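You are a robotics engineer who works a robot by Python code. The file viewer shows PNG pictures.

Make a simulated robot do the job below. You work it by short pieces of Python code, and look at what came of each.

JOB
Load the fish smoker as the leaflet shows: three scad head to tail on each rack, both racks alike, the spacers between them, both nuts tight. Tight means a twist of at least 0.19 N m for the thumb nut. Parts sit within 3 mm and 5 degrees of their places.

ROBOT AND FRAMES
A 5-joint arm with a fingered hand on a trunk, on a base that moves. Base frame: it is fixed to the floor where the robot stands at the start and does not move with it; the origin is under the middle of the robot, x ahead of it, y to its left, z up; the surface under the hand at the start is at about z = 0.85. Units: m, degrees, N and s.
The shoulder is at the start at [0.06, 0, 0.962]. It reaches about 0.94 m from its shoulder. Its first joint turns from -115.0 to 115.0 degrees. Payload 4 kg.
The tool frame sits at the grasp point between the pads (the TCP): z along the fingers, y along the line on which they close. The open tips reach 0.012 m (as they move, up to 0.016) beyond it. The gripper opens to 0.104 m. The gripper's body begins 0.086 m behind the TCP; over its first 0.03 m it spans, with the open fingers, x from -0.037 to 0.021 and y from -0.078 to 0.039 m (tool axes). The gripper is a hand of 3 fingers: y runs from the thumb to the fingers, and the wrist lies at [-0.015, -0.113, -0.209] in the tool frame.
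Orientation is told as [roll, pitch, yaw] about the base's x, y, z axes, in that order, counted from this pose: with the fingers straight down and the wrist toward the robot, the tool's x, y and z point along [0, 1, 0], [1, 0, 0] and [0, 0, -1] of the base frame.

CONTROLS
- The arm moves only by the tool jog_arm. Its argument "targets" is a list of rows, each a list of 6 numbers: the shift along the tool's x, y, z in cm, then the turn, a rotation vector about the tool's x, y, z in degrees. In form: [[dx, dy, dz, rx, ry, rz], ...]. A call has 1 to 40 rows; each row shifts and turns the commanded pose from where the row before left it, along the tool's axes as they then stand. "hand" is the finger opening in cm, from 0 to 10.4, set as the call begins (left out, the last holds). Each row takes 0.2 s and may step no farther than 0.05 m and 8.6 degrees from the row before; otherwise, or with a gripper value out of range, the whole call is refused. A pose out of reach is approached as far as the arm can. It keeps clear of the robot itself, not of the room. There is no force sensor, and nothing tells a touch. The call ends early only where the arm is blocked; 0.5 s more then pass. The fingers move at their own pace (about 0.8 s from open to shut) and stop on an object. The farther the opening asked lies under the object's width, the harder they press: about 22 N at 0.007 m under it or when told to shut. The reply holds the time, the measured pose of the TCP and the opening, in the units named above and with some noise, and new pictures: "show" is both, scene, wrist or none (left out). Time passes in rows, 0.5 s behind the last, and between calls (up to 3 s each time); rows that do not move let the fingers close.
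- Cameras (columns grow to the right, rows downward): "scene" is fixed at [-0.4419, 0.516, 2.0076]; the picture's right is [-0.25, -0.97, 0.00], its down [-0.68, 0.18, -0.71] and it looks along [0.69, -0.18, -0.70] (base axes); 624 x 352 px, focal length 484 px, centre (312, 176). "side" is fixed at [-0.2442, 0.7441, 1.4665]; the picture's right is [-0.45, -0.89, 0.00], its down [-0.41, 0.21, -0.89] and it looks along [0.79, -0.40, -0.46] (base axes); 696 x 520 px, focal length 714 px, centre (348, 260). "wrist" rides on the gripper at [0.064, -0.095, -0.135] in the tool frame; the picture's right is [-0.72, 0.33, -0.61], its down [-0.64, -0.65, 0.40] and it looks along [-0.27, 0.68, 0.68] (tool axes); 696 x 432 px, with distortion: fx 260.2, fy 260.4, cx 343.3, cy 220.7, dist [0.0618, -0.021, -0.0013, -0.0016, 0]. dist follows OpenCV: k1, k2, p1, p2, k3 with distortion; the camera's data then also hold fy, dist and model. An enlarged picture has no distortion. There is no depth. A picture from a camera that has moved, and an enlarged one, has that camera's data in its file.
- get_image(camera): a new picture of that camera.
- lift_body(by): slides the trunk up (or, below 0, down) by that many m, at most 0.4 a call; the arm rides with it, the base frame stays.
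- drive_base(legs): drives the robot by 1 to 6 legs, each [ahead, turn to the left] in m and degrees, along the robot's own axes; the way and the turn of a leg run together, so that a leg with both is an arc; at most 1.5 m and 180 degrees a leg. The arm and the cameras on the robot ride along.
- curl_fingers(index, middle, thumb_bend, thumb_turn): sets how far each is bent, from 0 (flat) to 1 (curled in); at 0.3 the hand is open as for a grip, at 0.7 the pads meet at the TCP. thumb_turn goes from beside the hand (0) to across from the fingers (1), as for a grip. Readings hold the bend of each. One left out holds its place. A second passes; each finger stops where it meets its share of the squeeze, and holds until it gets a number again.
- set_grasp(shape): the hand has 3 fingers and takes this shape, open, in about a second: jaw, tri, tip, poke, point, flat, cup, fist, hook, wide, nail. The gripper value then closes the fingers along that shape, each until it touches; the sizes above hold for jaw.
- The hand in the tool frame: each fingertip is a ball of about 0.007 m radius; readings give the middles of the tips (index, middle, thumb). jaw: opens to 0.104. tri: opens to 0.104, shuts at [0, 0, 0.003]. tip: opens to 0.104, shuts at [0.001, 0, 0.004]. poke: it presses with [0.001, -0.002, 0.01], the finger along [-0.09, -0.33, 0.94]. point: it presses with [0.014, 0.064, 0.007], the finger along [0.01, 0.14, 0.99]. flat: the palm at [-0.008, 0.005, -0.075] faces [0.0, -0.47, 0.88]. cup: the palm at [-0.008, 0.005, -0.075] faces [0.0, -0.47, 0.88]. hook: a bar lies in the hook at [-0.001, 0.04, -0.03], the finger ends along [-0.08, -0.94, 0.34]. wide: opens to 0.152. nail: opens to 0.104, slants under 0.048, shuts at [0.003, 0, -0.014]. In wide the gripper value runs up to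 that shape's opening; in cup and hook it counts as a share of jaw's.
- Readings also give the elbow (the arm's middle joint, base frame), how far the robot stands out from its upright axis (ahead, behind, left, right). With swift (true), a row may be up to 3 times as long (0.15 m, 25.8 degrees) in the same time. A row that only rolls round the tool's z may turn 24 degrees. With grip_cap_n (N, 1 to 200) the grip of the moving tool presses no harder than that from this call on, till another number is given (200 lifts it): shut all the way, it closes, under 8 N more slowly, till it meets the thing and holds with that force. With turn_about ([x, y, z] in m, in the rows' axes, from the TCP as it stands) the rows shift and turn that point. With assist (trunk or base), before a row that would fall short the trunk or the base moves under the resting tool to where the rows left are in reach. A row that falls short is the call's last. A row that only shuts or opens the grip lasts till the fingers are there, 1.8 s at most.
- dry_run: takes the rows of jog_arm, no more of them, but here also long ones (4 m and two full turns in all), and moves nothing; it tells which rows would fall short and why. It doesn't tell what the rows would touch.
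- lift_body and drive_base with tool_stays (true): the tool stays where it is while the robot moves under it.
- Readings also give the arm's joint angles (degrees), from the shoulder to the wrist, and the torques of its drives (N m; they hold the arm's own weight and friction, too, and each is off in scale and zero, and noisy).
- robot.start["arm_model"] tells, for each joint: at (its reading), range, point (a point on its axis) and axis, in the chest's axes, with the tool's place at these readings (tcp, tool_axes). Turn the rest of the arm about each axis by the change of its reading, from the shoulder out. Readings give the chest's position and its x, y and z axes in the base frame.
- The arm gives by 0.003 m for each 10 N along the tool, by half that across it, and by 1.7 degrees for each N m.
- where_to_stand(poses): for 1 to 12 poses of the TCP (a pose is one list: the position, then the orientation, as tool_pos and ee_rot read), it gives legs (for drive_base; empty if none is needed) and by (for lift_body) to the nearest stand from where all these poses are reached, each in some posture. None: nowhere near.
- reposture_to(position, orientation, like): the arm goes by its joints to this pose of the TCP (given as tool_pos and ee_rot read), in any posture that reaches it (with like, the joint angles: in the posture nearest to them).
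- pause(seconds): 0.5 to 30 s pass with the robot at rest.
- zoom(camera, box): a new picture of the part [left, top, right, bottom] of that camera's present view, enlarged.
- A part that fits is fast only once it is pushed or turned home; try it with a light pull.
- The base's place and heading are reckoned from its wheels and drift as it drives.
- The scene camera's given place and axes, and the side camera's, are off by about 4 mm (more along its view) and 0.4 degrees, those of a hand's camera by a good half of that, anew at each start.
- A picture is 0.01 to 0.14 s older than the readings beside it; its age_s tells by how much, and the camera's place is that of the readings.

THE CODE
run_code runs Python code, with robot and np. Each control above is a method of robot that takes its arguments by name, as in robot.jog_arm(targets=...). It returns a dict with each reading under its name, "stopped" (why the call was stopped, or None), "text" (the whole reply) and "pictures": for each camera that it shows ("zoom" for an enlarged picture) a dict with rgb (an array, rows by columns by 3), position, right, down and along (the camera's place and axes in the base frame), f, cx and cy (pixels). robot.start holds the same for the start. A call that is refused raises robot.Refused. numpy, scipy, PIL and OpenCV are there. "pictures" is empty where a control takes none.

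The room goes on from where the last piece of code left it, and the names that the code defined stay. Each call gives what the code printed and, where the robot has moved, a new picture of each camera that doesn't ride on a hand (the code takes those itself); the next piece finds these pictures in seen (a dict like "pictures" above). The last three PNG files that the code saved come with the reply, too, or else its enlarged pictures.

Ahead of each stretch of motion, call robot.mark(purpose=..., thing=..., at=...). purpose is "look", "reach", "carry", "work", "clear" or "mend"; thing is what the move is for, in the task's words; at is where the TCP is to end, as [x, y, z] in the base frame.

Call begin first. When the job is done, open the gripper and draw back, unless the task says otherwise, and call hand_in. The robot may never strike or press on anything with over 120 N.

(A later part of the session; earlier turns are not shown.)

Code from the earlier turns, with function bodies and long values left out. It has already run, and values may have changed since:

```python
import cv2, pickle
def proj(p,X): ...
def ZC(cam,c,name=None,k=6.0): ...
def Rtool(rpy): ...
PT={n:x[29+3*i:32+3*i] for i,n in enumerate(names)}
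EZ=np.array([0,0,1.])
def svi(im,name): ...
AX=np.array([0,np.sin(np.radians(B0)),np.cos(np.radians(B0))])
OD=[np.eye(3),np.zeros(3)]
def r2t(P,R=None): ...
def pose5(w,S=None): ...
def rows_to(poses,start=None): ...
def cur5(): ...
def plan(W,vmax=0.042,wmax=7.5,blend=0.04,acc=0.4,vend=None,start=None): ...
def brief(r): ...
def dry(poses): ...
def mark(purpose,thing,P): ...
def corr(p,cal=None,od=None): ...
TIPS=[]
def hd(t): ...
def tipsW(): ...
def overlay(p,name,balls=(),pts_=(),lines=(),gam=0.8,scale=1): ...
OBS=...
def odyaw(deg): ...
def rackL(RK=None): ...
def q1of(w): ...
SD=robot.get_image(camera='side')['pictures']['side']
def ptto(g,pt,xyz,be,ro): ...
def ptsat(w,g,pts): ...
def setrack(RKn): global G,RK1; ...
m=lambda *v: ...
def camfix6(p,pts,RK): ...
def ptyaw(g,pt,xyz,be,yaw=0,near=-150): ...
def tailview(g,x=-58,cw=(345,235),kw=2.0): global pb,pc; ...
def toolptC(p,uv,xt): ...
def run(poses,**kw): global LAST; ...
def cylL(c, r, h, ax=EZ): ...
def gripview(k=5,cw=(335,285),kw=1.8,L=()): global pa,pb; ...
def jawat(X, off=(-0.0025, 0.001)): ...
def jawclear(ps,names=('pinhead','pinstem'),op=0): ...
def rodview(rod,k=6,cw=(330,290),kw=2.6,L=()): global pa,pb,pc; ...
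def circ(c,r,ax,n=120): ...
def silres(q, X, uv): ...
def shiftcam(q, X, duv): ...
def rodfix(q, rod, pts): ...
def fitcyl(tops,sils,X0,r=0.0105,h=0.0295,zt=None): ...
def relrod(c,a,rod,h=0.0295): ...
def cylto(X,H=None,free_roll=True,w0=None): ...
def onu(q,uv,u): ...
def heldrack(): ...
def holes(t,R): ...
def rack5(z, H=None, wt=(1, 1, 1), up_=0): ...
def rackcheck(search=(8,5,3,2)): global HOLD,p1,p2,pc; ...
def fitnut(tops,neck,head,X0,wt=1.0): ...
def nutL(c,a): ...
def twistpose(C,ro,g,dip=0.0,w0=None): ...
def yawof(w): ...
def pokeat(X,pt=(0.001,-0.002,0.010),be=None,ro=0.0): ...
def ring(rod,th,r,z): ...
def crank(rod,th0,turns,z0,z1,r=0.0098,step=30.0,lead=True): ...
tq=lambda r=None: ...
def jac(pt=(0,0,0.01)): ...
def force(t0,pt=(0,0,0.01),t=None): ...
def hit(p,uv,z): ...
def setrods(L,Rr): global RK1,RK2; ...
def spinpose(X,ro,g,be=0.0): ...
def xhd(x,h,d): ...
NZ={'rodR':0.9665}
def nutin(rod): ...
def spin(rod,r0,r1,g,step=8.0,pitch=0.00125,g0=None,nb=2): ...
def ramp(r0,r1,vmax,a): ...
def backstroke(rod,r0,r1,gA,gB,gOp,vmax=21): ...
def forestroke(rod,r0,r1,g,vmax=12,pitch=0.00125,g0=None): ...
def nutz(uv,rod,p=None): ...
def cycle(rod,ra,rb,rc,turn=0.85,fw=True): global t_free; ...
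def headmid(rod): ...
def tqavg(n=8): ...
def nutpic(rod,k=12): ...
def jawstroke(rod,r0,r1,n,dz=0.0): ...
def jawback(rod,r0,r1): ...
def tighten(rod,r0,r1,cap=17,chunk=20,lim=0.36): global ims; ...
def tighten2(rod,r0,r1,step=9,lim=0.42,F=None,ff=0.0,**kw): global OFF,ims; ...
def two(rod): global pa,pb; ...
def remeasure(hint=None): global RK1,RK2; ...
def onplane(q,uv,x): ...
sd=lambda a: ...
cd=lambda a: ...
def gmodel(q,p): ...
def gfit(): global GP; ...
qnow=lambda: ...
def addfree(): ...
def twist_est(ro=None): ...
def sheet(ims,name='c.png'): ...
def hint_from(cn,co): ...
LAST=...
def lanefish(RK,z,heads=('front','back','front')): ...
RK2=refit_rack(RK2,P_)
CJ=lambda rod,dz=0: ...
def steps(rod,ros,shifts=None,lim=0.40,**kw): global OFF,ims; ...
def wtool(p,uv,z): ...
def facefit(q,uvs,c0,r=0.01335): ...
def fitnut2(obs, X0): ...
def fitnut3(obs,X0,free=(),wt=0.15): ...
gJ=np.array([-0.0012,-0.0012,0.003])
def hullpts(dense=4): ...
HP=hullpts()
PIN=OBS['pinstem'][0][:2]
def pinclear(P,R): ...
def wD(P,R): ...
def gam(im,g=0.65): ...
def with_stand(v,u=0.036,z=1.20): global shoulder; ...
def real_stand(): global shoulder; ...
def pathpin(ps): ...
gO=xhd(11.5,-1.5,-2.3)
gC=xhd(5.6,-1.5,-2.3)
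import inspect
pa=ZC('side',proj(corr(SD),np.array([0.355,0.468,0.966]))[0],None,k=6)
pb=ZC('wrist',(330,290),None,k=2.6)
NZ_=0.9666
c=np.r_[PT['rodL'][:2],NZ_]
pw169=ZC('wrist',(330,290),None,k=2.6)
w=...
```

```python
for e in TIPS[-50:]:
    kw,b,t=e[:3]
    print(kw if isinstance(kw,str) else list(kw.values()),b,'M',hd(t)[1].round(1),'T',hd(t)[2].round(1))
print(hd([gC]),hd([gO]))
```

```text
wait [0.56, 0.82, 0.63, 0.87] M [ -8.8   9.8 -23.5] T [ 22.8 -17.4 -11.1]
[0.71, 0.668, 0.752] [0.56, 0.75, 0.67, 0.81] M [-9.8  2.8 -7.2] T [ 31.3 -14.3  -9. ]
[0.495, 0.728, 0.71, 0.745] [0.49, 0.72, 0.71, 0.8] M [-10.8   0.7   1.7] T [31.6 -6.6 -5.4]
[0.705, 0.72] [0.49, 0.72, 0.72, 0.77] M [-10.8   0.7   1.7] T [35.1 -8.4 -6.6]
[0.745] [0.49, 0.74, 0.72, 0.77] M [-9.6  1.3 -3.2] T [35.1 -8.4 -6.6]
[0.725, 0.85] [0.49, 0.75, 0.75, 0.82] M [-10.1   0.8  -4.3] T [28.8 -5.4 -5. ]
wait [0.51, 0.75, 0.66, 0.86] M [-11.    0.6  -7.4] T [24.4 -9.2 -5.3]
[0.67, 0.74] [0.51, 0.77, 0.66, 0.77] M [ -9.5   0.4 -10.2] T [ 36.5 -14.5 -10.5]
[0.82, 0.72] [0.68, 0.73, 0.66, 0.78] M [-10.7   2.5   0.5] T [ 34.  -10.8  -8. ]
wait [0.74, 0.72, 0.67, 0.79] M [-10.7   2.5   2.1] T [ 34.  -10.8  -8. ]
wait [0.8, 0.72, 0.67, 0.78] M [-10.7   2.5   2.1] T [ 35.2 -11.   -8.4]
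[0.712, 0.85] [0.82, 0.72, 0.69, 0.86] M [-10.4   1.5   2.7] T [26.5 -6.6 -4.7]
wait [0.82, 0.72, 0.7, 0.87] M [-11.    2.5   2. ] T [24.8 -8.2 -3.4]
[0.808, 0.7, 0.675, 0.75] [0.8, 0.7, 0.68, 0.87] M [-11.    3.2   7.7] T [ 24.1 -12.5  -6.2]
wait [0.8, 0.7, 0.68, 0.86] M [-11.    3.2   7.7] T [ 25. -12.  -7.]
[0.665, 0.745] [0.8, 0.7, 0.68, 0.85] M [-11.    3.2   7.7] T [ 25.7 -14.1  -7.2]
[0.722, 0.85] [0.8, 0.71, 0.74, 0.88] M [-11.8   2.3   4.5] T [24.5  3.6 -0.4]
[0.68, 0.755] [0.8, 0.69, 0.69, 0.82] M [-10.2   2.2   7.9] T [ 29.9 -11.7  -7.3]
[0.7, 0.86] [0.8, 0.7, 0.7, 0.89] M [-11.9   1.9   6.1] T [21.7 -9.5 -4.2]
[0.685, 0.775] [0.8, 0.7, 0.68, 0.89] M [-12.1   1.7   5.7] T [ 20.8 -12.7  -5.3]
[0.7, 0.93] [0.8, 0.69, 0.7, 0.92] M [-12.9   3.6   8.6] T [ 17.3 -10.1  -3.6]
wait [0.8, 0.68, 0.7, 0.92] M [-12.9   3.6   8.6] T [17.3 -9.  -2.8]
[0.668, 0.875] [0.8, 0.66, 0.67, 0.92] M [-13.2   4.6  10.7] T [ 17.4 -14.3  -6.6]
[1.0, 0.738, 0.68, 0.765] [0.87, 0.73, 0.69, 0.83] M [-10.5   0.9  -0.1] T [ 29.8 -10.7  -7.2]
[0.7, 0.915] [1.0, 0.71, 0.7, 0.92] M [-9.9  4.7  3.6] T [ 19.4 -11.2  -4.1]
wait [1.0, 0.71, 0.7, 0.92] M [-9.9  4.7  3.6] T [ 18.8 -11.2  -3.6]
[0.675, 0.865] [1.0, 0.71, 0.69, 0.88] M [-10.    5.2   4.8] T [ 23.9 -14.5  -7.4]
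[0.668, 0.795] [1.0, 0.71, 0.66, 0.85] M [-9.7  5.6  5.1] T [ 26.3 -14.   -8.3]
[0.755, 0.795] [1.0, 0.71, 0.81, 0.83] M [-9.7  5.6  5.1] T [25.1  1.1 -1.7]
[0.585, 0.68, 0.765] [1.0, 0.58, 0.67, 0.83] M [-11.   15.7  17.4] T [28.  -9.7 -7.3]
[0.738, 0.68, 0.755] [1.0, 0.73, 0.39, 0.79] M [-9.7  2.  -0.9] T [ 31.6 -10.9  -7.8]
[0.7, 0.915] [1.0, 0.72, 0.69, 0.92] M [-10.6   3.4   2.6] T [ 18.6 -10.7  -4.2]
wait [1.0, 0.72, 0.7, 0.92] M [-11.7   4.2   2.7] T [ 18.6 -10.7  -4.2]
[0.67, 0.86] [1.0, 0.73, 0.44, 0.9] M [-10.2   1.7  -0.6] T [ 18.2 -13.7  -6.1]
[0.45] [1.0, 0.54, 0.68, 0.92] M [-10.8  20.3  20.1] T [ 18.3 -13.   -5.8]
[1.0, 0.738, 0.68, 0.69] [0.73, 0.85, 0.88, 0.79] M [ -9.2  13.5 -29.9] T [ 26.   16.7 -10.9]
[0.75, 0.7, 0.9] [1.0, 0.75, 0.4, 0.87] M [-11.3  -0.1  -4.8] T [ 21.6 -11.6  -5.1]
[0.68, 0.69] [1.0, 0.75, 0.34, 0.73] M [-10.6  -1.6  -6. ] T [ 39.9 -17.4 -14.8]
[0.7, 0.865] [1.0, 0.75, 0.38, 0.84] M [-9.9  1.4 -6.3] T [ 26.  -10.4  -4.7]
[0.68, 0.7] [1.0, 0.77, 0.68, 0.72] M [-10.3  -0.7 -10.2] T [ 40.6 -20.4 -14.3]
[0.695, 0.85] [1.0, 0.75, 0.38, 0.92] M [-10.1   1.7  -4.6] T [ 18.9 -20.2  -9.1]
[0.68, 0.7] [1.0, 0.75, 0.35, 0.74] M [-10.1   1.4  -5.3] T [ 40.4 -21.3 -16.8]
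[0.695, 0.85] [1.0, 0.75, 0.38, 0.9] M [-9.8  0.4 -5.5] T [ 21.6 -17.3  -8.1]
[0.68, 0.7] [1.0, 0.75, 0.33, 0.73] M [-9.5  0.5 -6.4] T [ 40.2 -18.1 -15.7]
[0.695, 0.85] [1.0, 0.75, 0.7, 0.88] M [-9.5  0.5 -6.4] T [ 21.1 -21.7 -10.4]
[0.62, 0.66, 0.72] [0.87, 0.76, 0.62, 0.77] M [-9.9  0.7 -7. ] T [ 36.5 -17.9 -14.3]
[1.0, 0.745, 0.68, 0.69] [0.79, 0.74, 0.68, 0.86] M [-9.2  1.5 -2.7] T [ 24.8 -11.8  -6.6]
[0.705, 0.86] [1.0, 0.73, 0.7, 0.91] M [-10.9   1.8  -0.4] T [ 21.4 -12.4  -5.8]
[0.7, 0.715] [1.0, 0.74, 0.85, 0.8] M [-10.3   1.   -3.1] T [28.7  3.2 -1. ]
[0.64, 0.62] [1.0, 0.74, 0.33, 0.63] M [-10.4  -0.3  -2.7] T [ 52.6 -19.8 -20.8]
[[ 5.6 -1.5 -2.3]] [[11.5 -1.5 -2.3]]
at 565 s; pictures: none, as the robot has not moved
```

```python
gJ=np.array([0.0,-0.0012,0.003])
w0=cur5()
wh=twistpose(CJ('rodL')+[0,0,0.022],-10,gJ,w0=np.r_[CJ('rodL'),38,-10])
wa=w0+[-0.003,0,0.024,0,0];wb=np.r_[w0[:3]+[0.0,-0.004,0.050],10,135]
ps1=plan([wa,wb],vmax=0.03,wmax=8.0,blend=0.015)
print(len(ps1));pathpin(ps1)
wc=np.r_[wh[:3]+[-0.003,-0.006,0.02],30,50]
ps2=plan([wc,wh],vmax=0.03,wmax=8.3,blend=0.02,start=wb);print(len(ps2));pathpin(ps2);jawclear(ps2,op=0.012)
if dry(ps1+ps2):
    mark('mend','thumb nut',ps2[-1][0])
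    run(ps1,grip_cap_n=200) and run(ps2,hand=3.8)
    print(LAST['shape']);two('rodL')
    c=np.r_[PT['rodL'][:2],0.9666]
    overlay(pa,'a.png',balls=tipsW(),lines=nutL(c,EZ),scale=1.5,gam=0.65)
    overlay(pb,'b.png',balls=tipsW(),lines=nutL(c,EZ)+rackL(RK2),scale=1.5,gam=0.65)
```

```text
7
pin clearance mm 103.7 max D 0.446
20
pin clearance mm 29.5 max D 0.407
knuckles 0.0303
27 rows: every row is in reach
t 566.6 stopped None | true [0.3535 0.4591 1.0075] uv [0.5005 0.2919] rpy [   9.6   43.5 -120.4] | err mm [-0.5 -0.3 -0.1] deg [-0.1  0.2 -0. ]
   w 0.0603 bend [1.0, 0.74, 0.33, 0.65] tips [[0.0049, -0.0053, -0.0565], [-0.0092, -0.0009, -0.0039], [0.0505, -0.0312, -0.0034]] q [103.8  23.1 120.9  26.  135.2] tq [  0.16 -12.17  -4.93  -0.09  -0.02] trunk [-0.714, 0.276]
t 571.1 stopped None | true [0.3679 0.4722 0.9849] uv [0.5188 0.2987] rpy [-6.2  0.  18.5] | err mm [ 0.  -0.6 -2.2] deg [-0.1 -0.   0.2]
   w 0.0383 bend [0.55, 0.55, 0.55, 1.0] tips [[0.0063, 0.0262, 0.0041], [-0.0114, 0.0257, 0.0043], [0.0001, -0.0274, 0.0032]] q [101.9  26.1 125.4  -8.9 -10.2] tq [  0.28 -13.37  -4.26  -0.56   0.11] trunk [-0.714, 0.276]
jaw
at 571 s; pictures: scene, side, a.png, b.png
```

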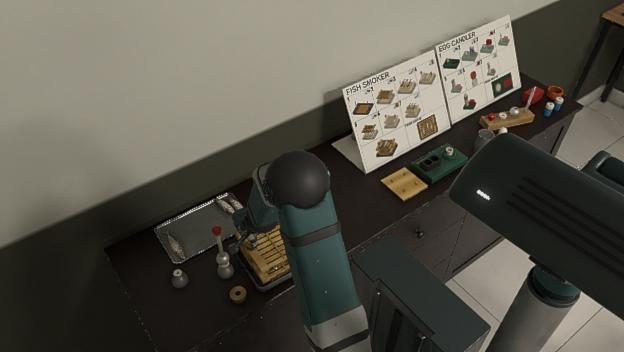

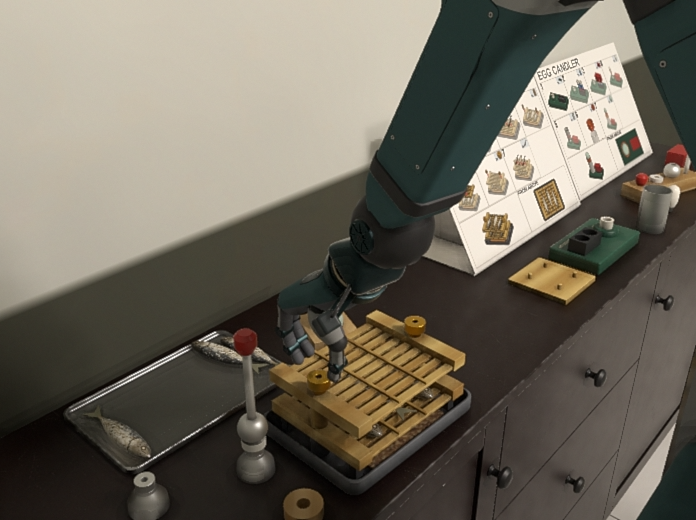

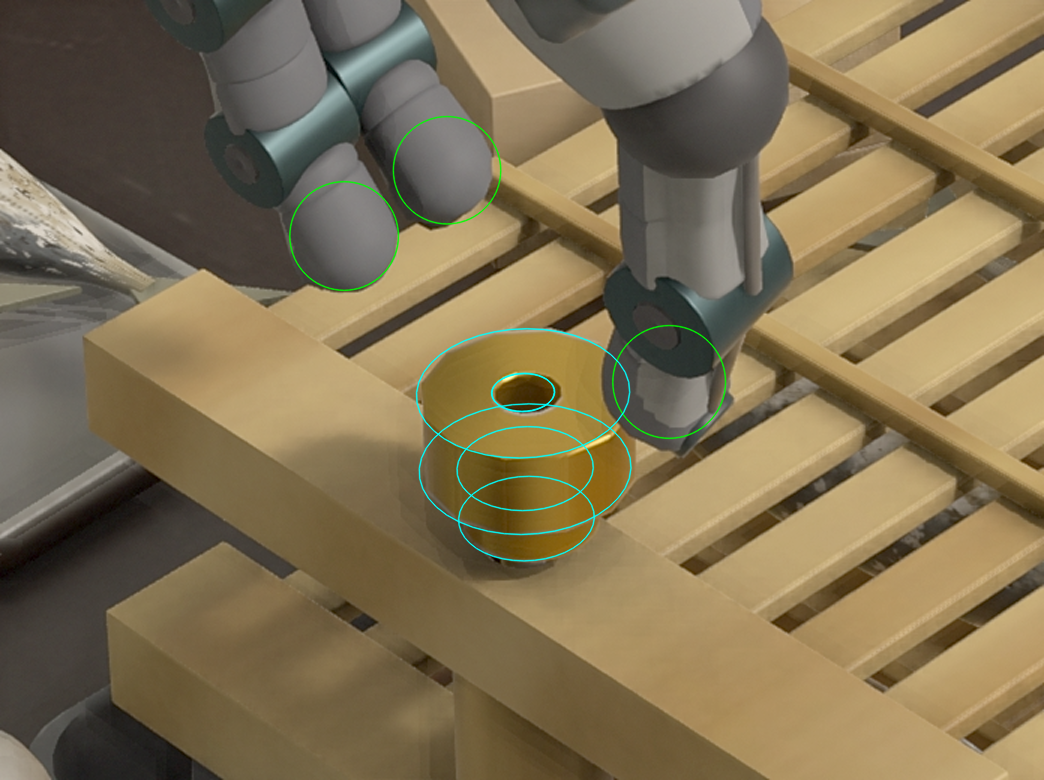

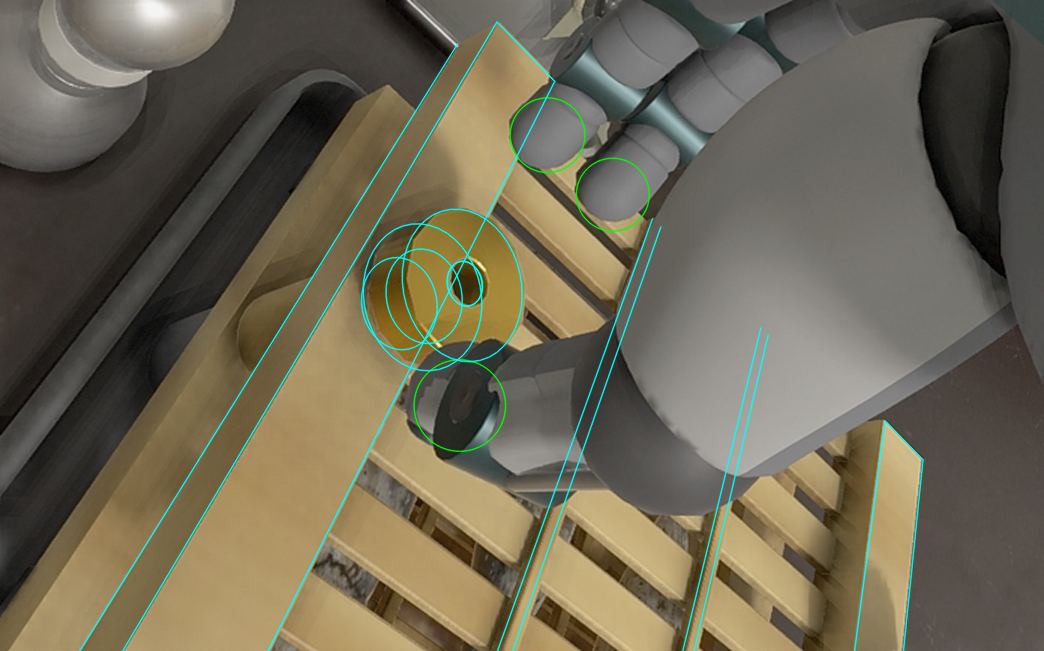

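```python
PT['rodL'][:2]+=[0.0002,-0.0005]
rod='rodL'
w1=twistpose(CJ(rod)+[0,0,0.0007],-20,gJ)
ps=plan([w1],vmax=0.012,wmax=5);jawclear(ps,op=0.011);pathpin(ps)
mark('reach','thumb nut',ps[-1][0]);run(ps,hand=3.8)
addfree();gfit();twist_est()
two(rod)
overlay(pa,'a.png',balls=tipsW(),scale=1.5,gam=0.65)
overlay(pb,'b.png',balls=tipsW(),scale=1.5,gam=0.65)
print((tipsW()-np.r_[PT[rod][:2],NZ[rod]])*1000)
```

```text
knuckles 0.0134
pin clearance mm 16.7 max D 0.386
t 572.5 stopped None | true [0.368  0.4724 0.9643] uv [0.5189 0.2988] rpy [-12.2   0.   26.7] | err mm [ 0.2 -0.3 -1.4] deg [ 0.1  0.1 -0.2]
   w 0.0383 bend [0.55, 0.55, 0.55, 1.0] tips [[0.0063, 0.0262, 0.0041], [-0.0114, 0.0257, 0.0043], [0.0001, -0.0274, 0.0032]] q [101.1  29.2 126.1 -14.1 -19.6] tq [  0.25 -12.82  -4.24  -0.63   0.14] trunk [-0.714, 0.276]
gravity fit [ 1.11 -0.    0.    7.3   0.22 -0.25 15.05  0.5   0.12  0.06  0.07 -0.02] rms 1.21
  roll -20 F x,y,z [ 0.4 -1.4  1.8] roll resid 0.036 -> twist 0.047
[[ 21.9973  17.2895  -7.6388]
 [ 29.3353   1.568   -4.0938]
 [-23.2642 -12.016   -5.4489]]
at 573 s; pictures: scene, side, a.png, b.png
```

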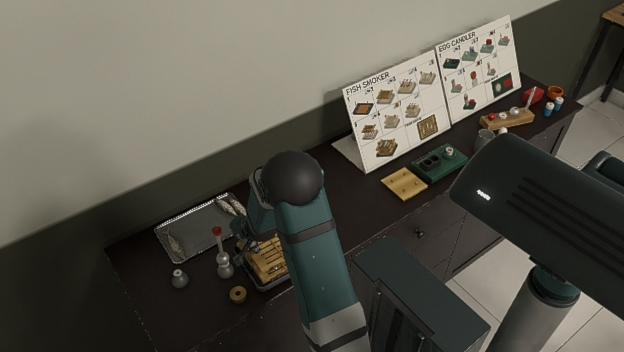

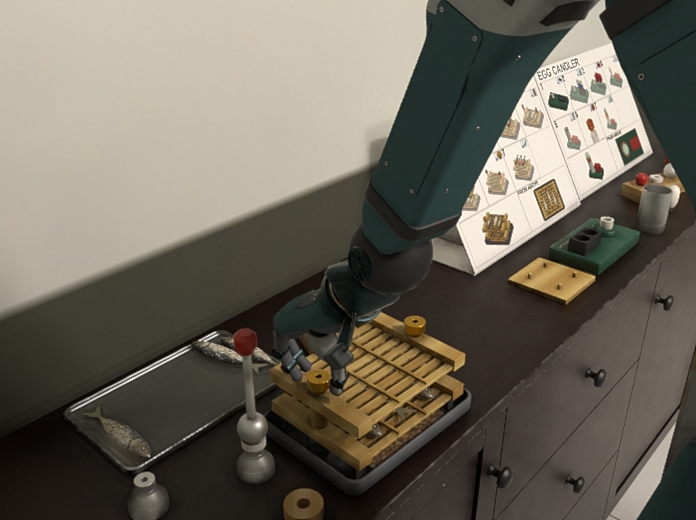

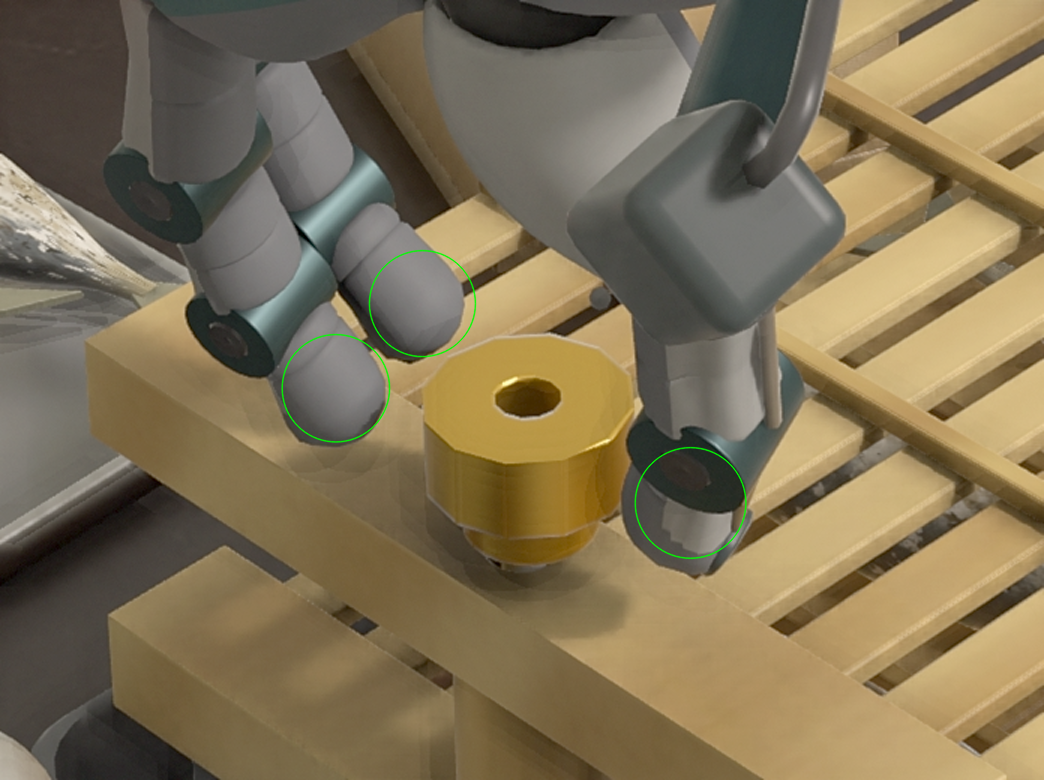

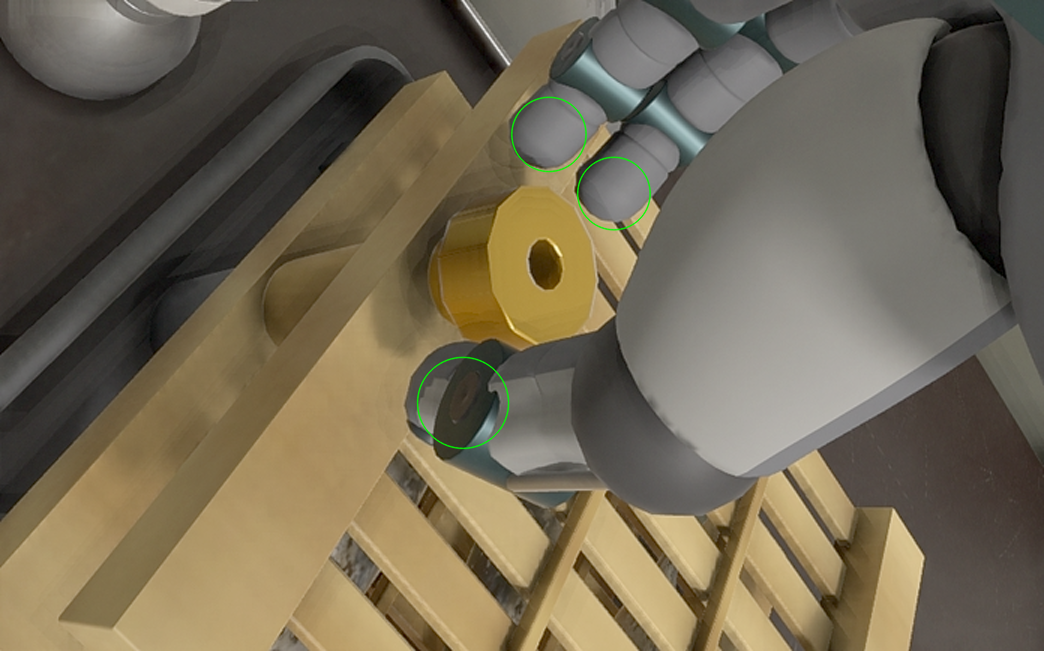

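```python
def facetpic(rod,k=12,c=None):
    return nutpic(rod,k)
im0=nutpic(rod)
Dv=np.array([-0.0035,-0.0120,0])
w=cur5();ps=[pose5(w)]
for f in ramp(0,1,0.2,0.08):
    w=twistpose(CJ(rod)+[0,0,0.0007]+f*Dv,-20+28*f,gJ,w0=w);ps.append(pose5(w))
mark('mend','thumb nut',ps[-1][0]);run(ps,hand=1.9,grip_cap_n=200);twist_est()
im1=nutpic(rod);two(rod)
overlay(pa,'a.png',balls=tipsW(),scale=1.5,gam=0.65)
P_=remeasure(hint=[-0.001,-0.009,1.5]);print(RK2[0],np.degrees(np.arctan2(RK2[1][1,0],RK2[1][0,0])),PT['rodL'])
nutin(rod)
```

```text
t 575.1 stopped None | true [0.3646 0.4629 0.964 ] uv [0.5123 0.2913] rpy [4.9 0.  1.2] | err mm [-0.1  3.5 -1.8] deg [0.1 0.  0. ]
   w 0.0209 bend [0.62, 0.64, 0.61, 1.0] tips [[0.0066, 0.0175, 0.004], [-0.0113, 0.0156, 0.0025], [0.0005, -0.0193, 0.0036]] q [104.5  28.8 127.  -13.2   8.3] tq [  3.34 -12.93  -3.18  -0.07  -0.05] trunk [-0.714, 0.276]
  roll 8 F x,y,z [ 6.6  1.4 -0.5] roll resid 0.106 -> twist 0.134
edges 238 median 0.55 t [0.3941 0.3825 0.9258] yaw,far-down,left-up [19.97  0.    0.  ]
  rodL moved mm [-3.73 -8.13]  rodR moved mm [ 0.2  -6.76]
[0.3941 0.3825 0.9258] 19.971983519085693 [0.3633 0.4635 0.9549]
nut in hand x,h,d [[ 3.5 -3.4  4.3]]
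at 575 s; pictures: scene, side, b.png, a.png
```

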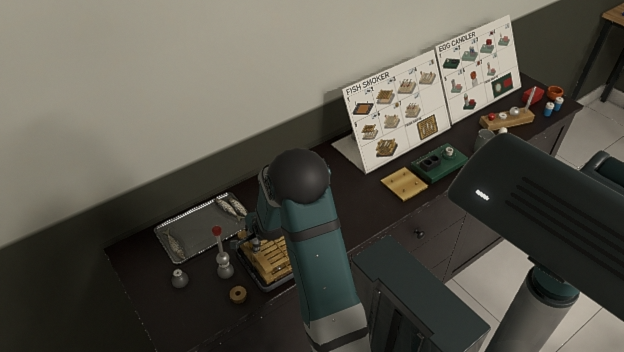

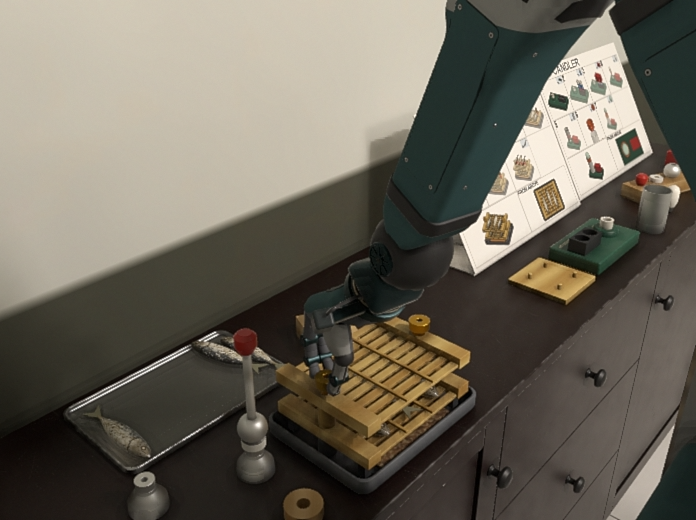

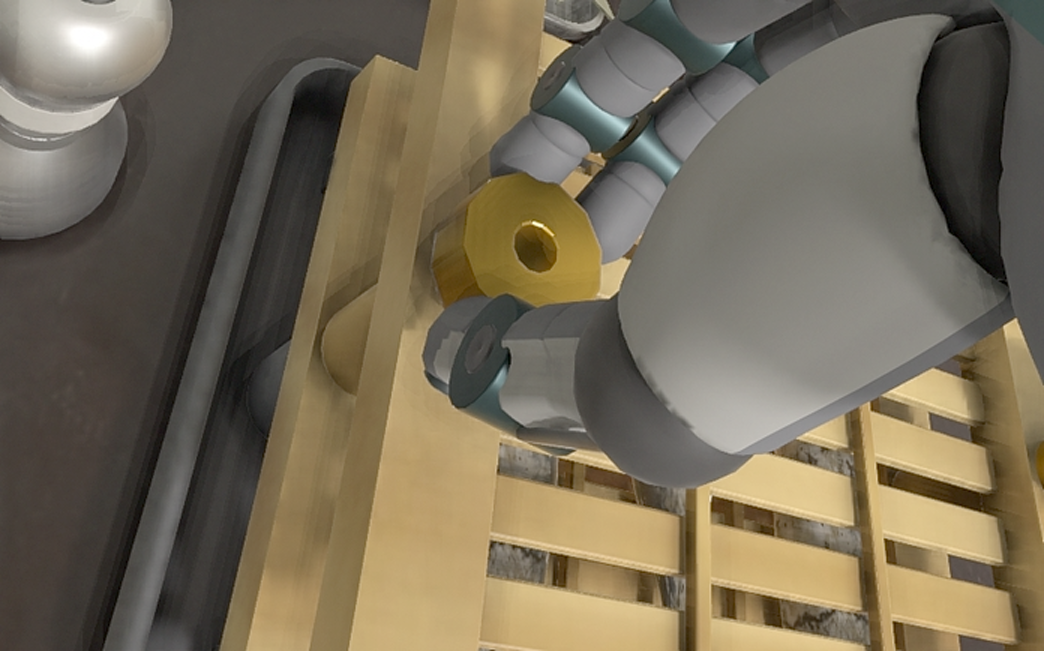

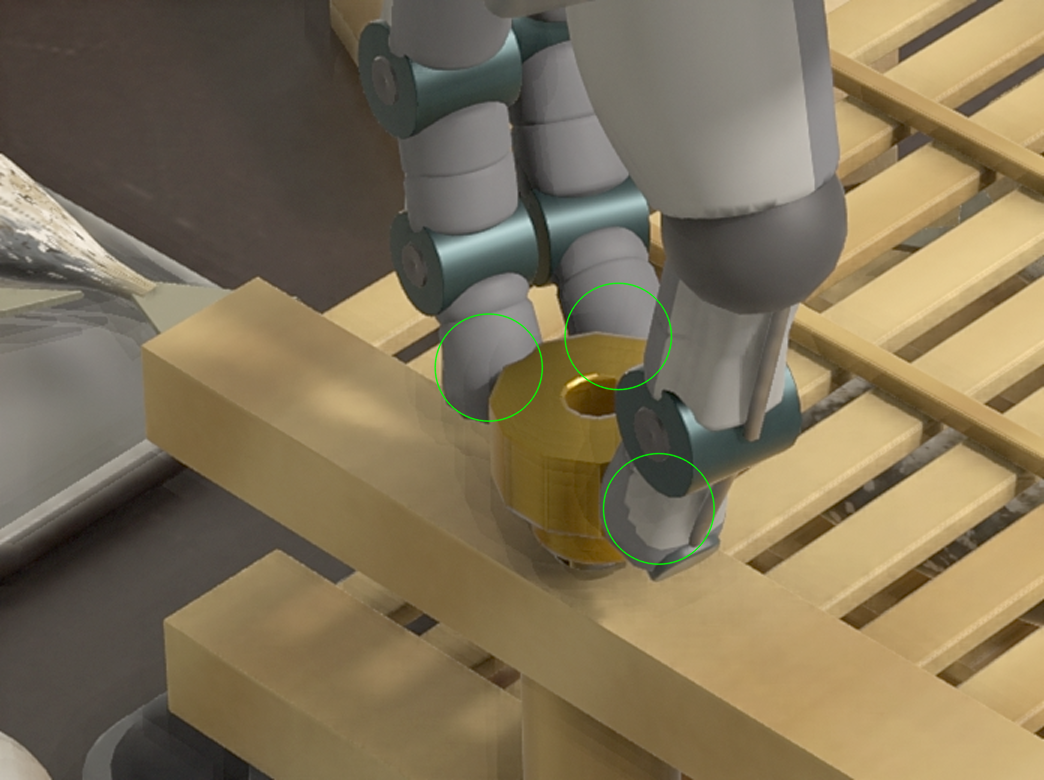

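```python
from scipy.ndimage import map_coordinates, gaussian_filter
def facet(rod,p=None,show=None,c0=None):
    c=np.r_[PT[rod][:2],NZ[rod]] if c0 is None else c0
    if p is None: p=ZC('wrist',(345,262),None,k=5)
    q=corr(p);g=np.arange(-220,221)*1e-4;X,Y=np.meshgrid(g,g);uv=proj(q,np.c_[c[0]+X.ravel(),c[1]+Y.ravel(),np.full(X.size,c[2])])
    im=cv2.remap(p['rgb'],uv[:,0].reshape(X.shape).astype('f4'),uv[:,1].reshape(X.shape).astype('f4'),cv2.INTER_CUBIC).astype(float)
    G=gaussian_filter(im,(1.2,1.2,0));gx=np.gradient(G,axis=1);gy=np.gradient(G,axis=0)
    best=None;tt=np.linspace(-0.8,0.8,7)
    def score(v):
        a=np.radians(v[2]+15+30*np.arange(12));n=np.c_[np.cos(a),np.sin(a)];t=np.c_[-n[:,1],n[:,0]]
        Pp=v[:2]+v[3]*n[:,None]+(tt*v[3]*0.268)[None,:,None]*t[:,None];co=[Pp[...,1]+220,Pp[...,0]+220]
        d=np.stack([map_coordinates(gx[...,k],co,order=1)*n[:,0,None]+map_coordinates(gy[...,k],co,order=1)*n[:,1,None] for k in range(3)],-1)
        return -np.sqrt(np.linalg.norm(d,axis=-1)).mean()
    # coarse centre from circle response
    mag=np.sqrt(np.sqrt((gx**2+gy**2).sum(-1)));ring=np.zeros((301,301));cv2.circle(ring,(150,150),133,1,4)
    cc=cv2.matchTemplate(mag.astype('f4'),ring.astype('f4'),cv2.TM_CCORR);j,i=np.unravel_index(cc.argmax(),cc.shape);c_=np.array([i-70,j-70.])
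    from scipy.optimize import minimize
    rs=[minimize(score,np.r_[c_,a,131.],method='Nelder-Mead',options=dict(initial_simplex=np.r_[c_,a,131.]+np.r_[np.zeros((1,4)),np.diag([2,2,3,2.])],xatol=0.1,fatol=1e-3)) for a in (0,7.5,15,22.5)]
    v=min(rs,key=lambda r:r.fun).x
    if show is not None:
        o=np.ascontiguousarray(np.clip(255*(im/255)**0.65,0,255).astype(np.uint8));a=np.radians(v[2]+30*np.arange(12))
        for x,y in v[:2]+220+v[3]/0.966*np.c_[np.cos(a),np.sin(a)]: cv2.circle(o,(int(x),int(y)),2,(255,0,0),-1)
        show.append(o[::-1])
    return v[2]%30,v[:2]/10,v[3]/10
FI=[];print(facet('rodL',show=FI))
svi(np.hstack(FI),'f.png')
for ro in (-55,-50,-45,-40,-35,-30):
    w=twistpose(CJ('rodL'),ro,gJ,w0=np.r_[CJ('rodL'),40,ro]);P,R=pose5(w)
    print(ro,'yaw',round(np.degrees(np.arctan2(R[1,1],R[0,1])),1),'pin',round(1000*pinclear(P,R),1),end=' ');jawclear([(P,R)],op=0.003)
```

```text
(np.float64(4.797069553335348), array([ 0.7491, -1.8241]), np.float64(13.387195267286952))
-55 yaw 53.8 pin 24.3 knuckles 0.0118
-50 yaw 50.3 pin 22.5 knuckles 0.0099
-45 yaw 46.6 pin 19.3 knuckles 0.0058
-40 yaw 42.7 pin 17.3 knuckles 0.0038
-35 yaw 38.7 pin 17.5 knuckles 0.0048
-30 yaw 34.6 pin 20.2 knuckles 0.0085
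at 575 s; pictures: f.png
```

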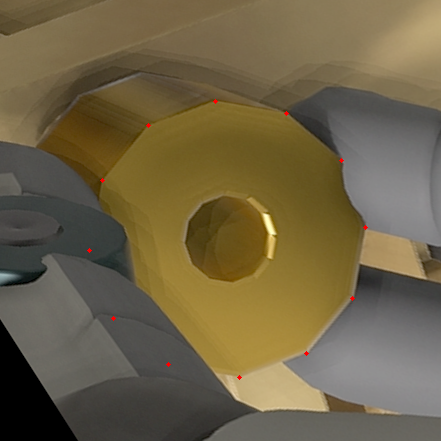

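```python
rod='rodL';FI=[]
a0=facet(rod,show=FI)[0];y0=yawof(*pose5(cur5())) if False else np.degrees(np.arctan2(*pose5(cur5())[1][1::-1,1]))
def hyaw(): 
    R=r2t(np.array(LAST['tool_pos']),Rtool(LAST['ee_rot']))[1];return np.degrees(np.arctan2(R[1,1],R[0,1]))
y0=hyaw()
DZ=0.0012;NO=np.array([0.0003,-0.0007,0])
w=cur5();ps=[]
for ro in ramp(8,50,7,4):
    w=twistpose(CJ(rod)+NO+[0,0,DZ],ro,gJ,w0=w);ps.append(pose5(w))
mark('work','thumb nut',ps[-1][0]);run(ps);twist_est()
r_=facet(rod,show=FI);print(r_,'hand turned',round(y0-hyaw(),1),'slip mod30',round(((y0-hyaw())-(a0-r_[0])+15)%30-15,1))
print((tipsW()-np.r_[PT[rod][:2],NZ[rod]])*1000)
two(rod);svi(np.hstack(FI),'f.png')
```

```text
t 576.9 stopped None | true [0.3639 0.4609 0.9641] uv [0.5109 0.2896] rpy [ 35.5  -0.1 -31.7] | err mm [ 0.3  0.2 -1.6] deg [-0.2 -0.   0.3]
   w 0.0211 bend [0.62, 0.64, 0.61, 1.0] tips [[0.0057, 0.0175, 0.0038], [-0.0113, 0.0156, 0.0025], [-0.0006, -0.0199, 0.0035]] q [106.5  32.5 136.5 -38.5  49.8] tq [  0.82 -11.11  -1.55  -0.31   0.  ] trunk [-0.714, 0.276]
  roll 50 F x,y,z [ 1.2 -0.5  2.4] roll resid 0.009 -> twist 0.014
(np.float64(9.299429419462712), array([ 2.3015, -0.3051]), np.float64(13.493842107802369)) hand turned 32.9 slip mod30 7.3
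[[ 19.1473  -6.0089  -2.2531]
 [  9.8692 -17.4316 -11.07  ]
 [-15.4472   9.1453  -5.7326]]
at 577 s; pictures: scene, side, a.png, b.png, f.png
```

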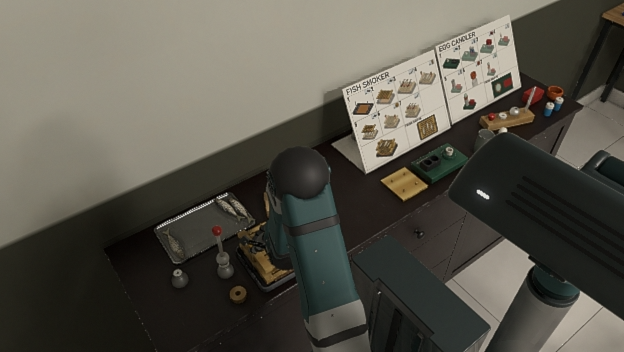

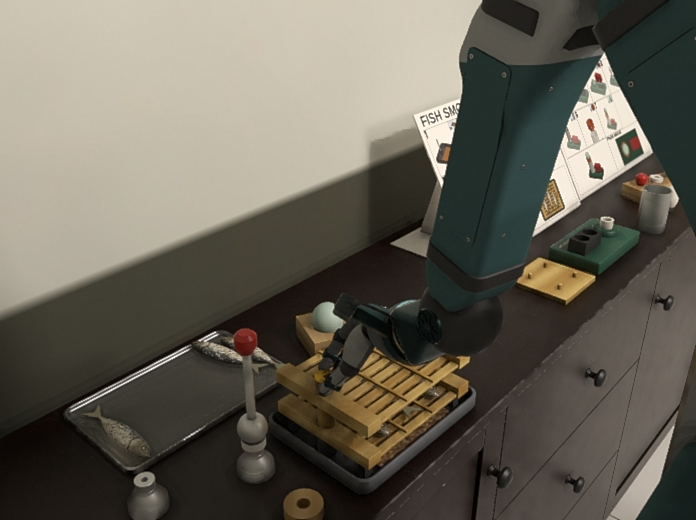

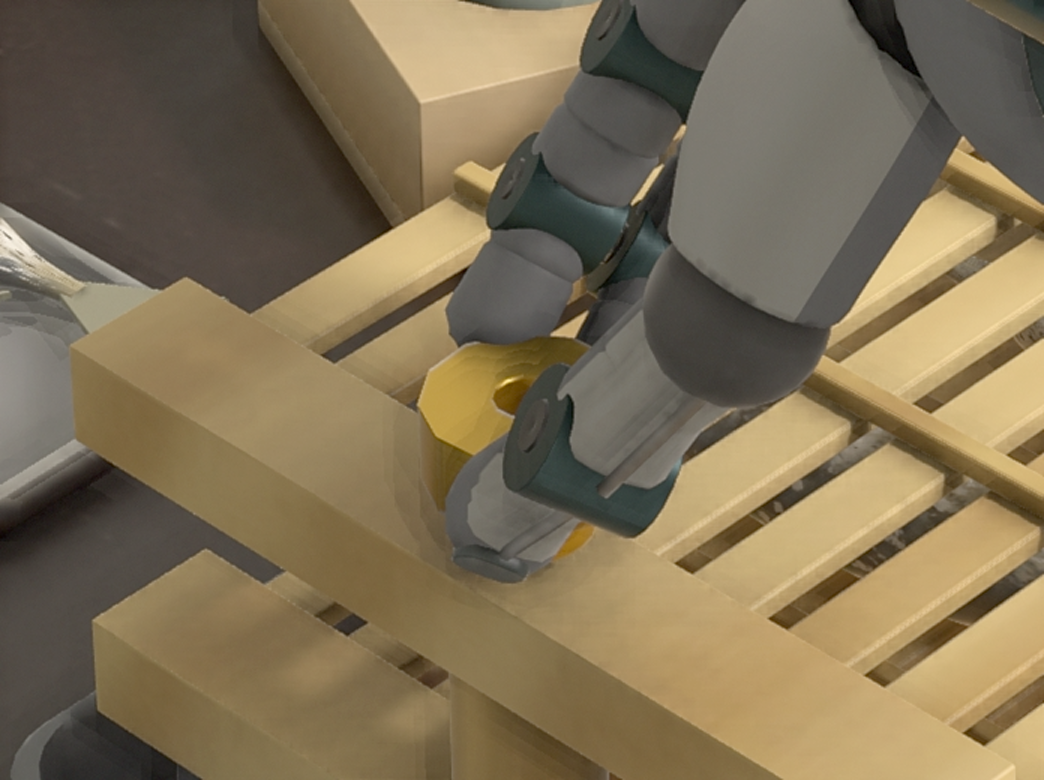

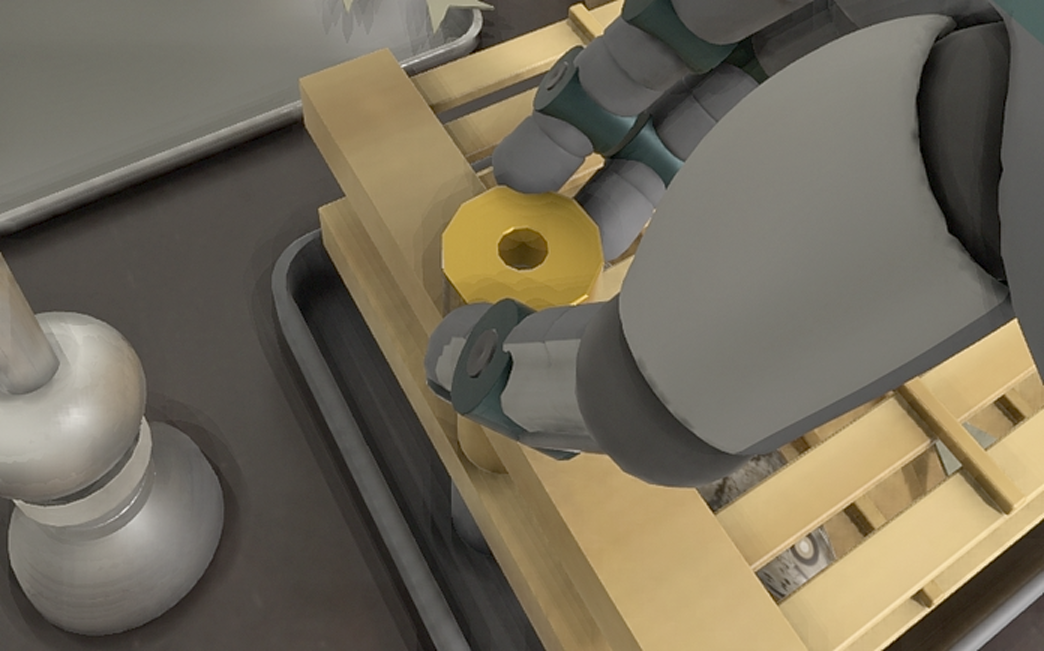

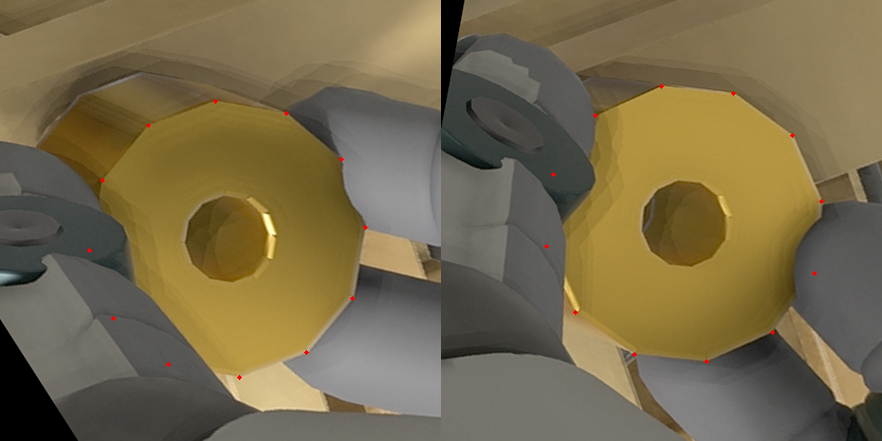

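```python
DZ=0.0012;NO=np.array([0.0006,-0.0006,0]);gJ=np.array([-0.0005,-0.001,0.003])
def jb(r0,r1,op=3.5,vmax=15,a=7):
    w=cur5();ps=[]
    for ro in [r0]+list(ramp(r0,r1,vmax,a)):
        w=twistpose(CJ(rod)+NO+[0,0,DZ],ro,gJ,w0=w);ps.append(pose5(w))
    mark('reach','thumb nut',ps[-1][0]);return run(ps,hand=op,swift=True)
def jf(r0,r1,cl=1.95,vmax=12,a=6):
    w=cur5();ps=[pose5(w)]
    for ro in ramp(r0,r1,vmax,a):
        w=twistpose(CJ(rod)+NO+[0,0,DZ-0.00025*(ro-r0)/100],ro,gJ,w0=w);ps.append(pose5(w))
    mark('work','thumb nut',ps[-1][0]);return run(ps,hand=cl,swift=True)
a0=r_[0]
jb(50,-40)
r_=facet(rod,show=FI);print(r_,'nut turned back by',round(((r_[0]-a0)+15)%30-15,1))
print((tipsW()-np.r_[PT[rod][:2],NZ[rod]])*1000)
two(rod);svi(np.hstack(FI[-2:]),'f.png')
pc=ZC('side',proj(corr(SD),np.array([0.372,0.52,1.0]))[0],None,k=4);overlay(pc,'a.png',scale=1.5,gam=0.65)
```

```text
t 579.1 stopped None | true [0.3627 0.4645 0.9656] uv [0.5111 0.2935] rpy [-27.    0.2  42.7] | err mm [-0.7 -0.4 -0.2] deg [-0.3  0.  -0. ]
   w 0.0343 bend [0.56, 0.57, 0.57, 1.0] tips [[0.006, 0.025, 0.0044], [-0.0109, 0.0249, 0.0038], [0.0, -0.0263, 0.0031]] q [100.5  29.1 131.1 -24.6 -40.1] tq [ -0.26 -12.59  -3.43  -0.64   0.16] trunk [-0.714, 0.276]
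(np.float64(8.07344140048247), array([-3.1969, -0.3941]), np.float64(13.032017592863337)) nut turned back by -1.2
[[ 15.5405  20.396   -7.7316]
 [ 25.5098   9.4766   0.4757]
 [-18.9437 -17.8627  -3.6703]]
at 579 s; pictures: scene, side, b.png, f.png, a.png
```

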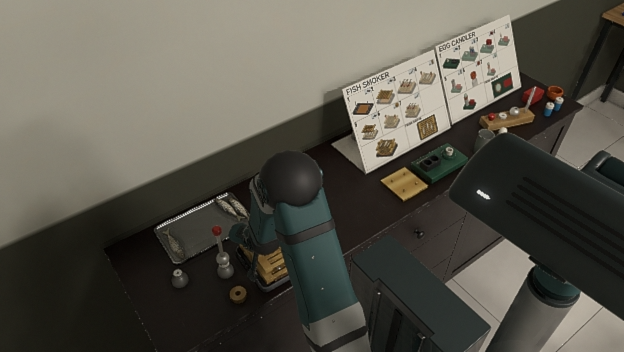

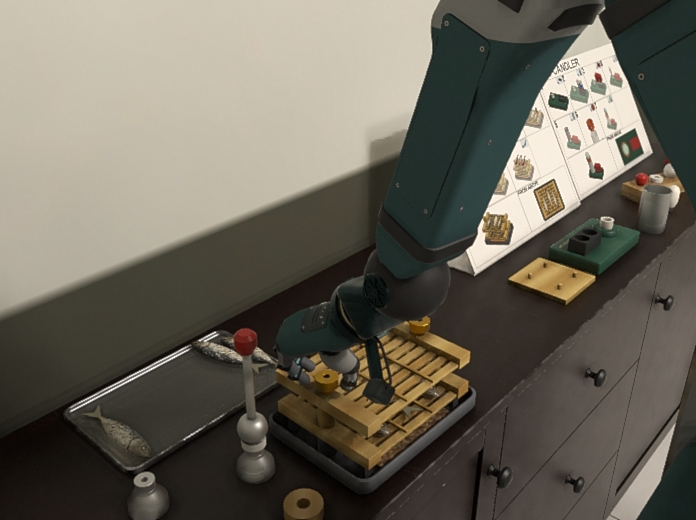

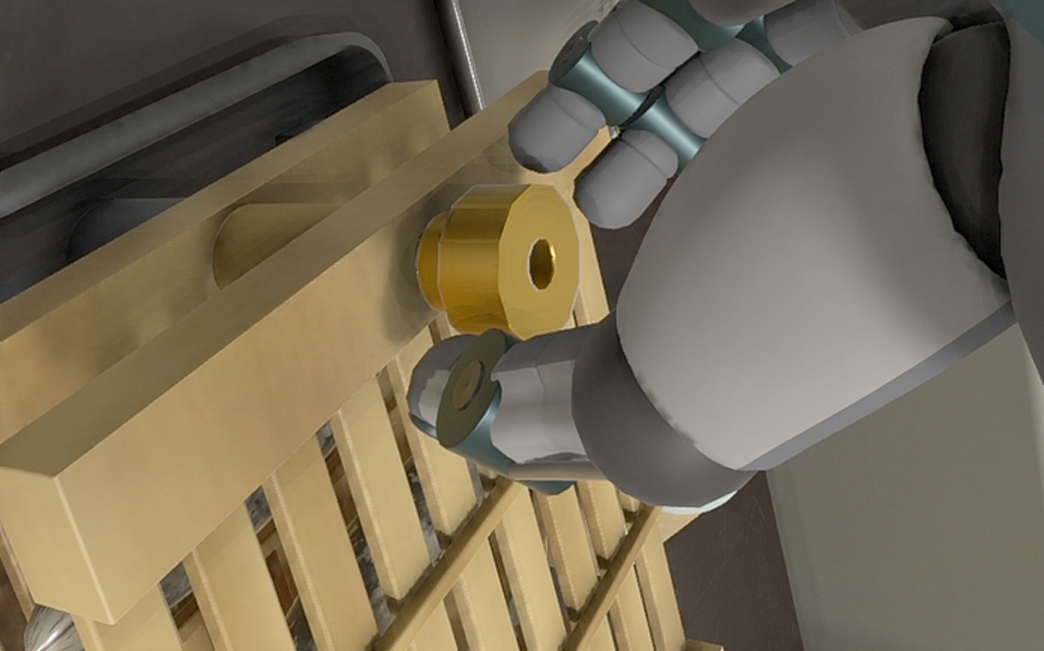

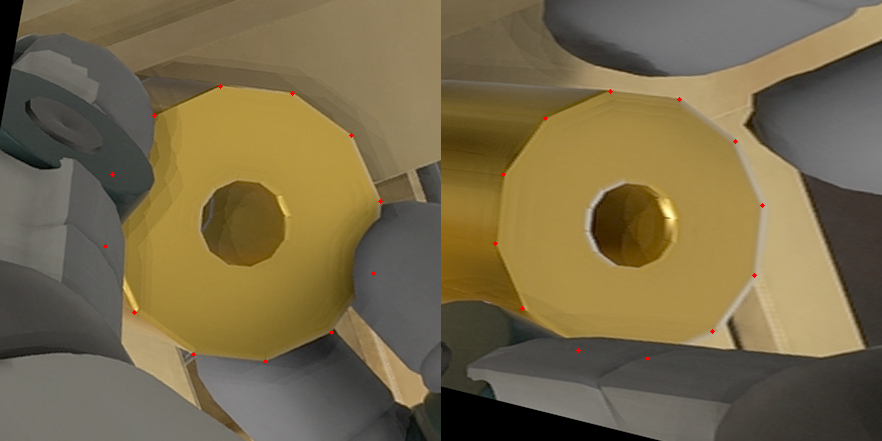

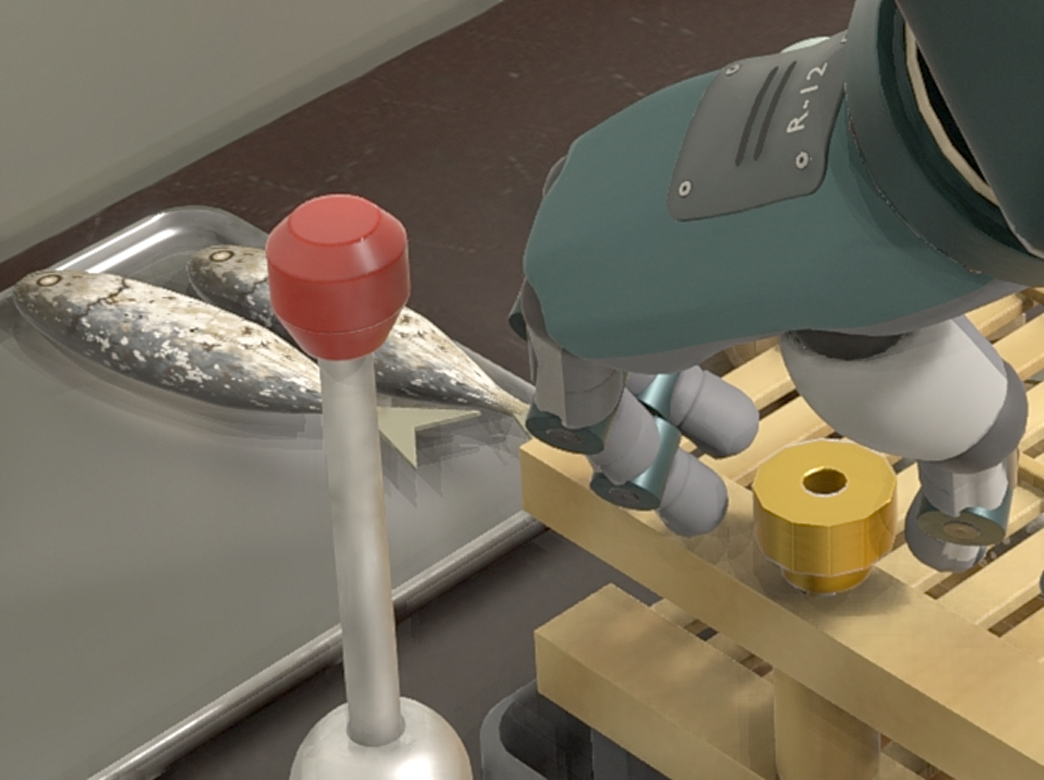

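```python
NO=np.array([0.0002,-0.0006,0])
dzf=lambda ro:0.0002+0.00002*ro
def tp(ro,w): return twistpose(CJ(rod)+NO+[0,0,dzf(ro)],ro,gJ,w0=w)
def jb(r0,r1,op=3.5,vmax=16,a=8):
    w=cur5();ps=[]
    for ro in [r0]+list(ramp(r0,r1,vmax,a)):
        w=tp(ro,w);ps.append(pose5(w))
    mark('reach','thumb nut',ps[-1][0]);return run(ps,hand=op,swift=True)
def jf(r0,r1,cl=1.95,vmax=13,a=6):
    w=cur5();ps=[]
    for ro in [r0,r0]+list(ramp(r0,r1,vmax,a)):
        w=tp(ro,w);ps.append(pose5(w))
    mark('work','thumb nut',ps[-1][0]);return run(ps,hand=cl,swift=True)
a0=r_[0];y0=hyaw()
jf(-40,52);twist_est()
r_=facet(rod,show=FI);print(r_,'hand turned',round(y0-hyaw(),1),'slip mod30',round(((y0-hyaw())-(a0-r_[0])+15)%30-15,1))
print((tipsW()-np.r_[PT[rod][:2],NZ[rod]])*1000)
two(rod);P_=remeasure()
```

```text
t 581.7 stopped None | true [0.3629 0.4602 0.965 ] uv [0.5096 0.2894] rpy [ 37.8  -0.1 -33.4] | err mm [-0.7 -0.9 -1. ] deg [ 0.1 -0.2 -0.2]
   w 0.021 bend [0.62, 0.62, 0.62, 1.0] tips [[0.006, 0.0168, 0.0037], [-0.0114, 0.0179, 0.0027], [0.0001, -0.019, 0.0032]] q [106.5  33.3 137.1 -41.4  52.1] tq [  2.02 -14.07  -3.99  -1.56   0.22] trunk [-0.714, 0.276]
  roll 52 F x,y,z [ 1.3 -3.9 -2.4] roll resid 0.051 -> twist 0.080
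(np.float64(6.825322907242327), array([ 3.1063, -1.3138]), np.float64(13.49764745046249)) hand turned 76.1 slip mod30 14.9
[[ 17.4802  -6.6985  -0.8168]
 [ 10.501  -19.2999 -10.6893]
 [-15.1301   8.8735  -4.1004]]
edges 170 median 0.78 t [0.3948 0.3825 0.9258] yaw,far-down,left-up [20.24  0.    0.  ]
  rodL moved mm [ 0.28 -0.13]  rodR moved mm [1.04 0.15]
at 582 s; pictures: scene, side, a.png, b.png
```

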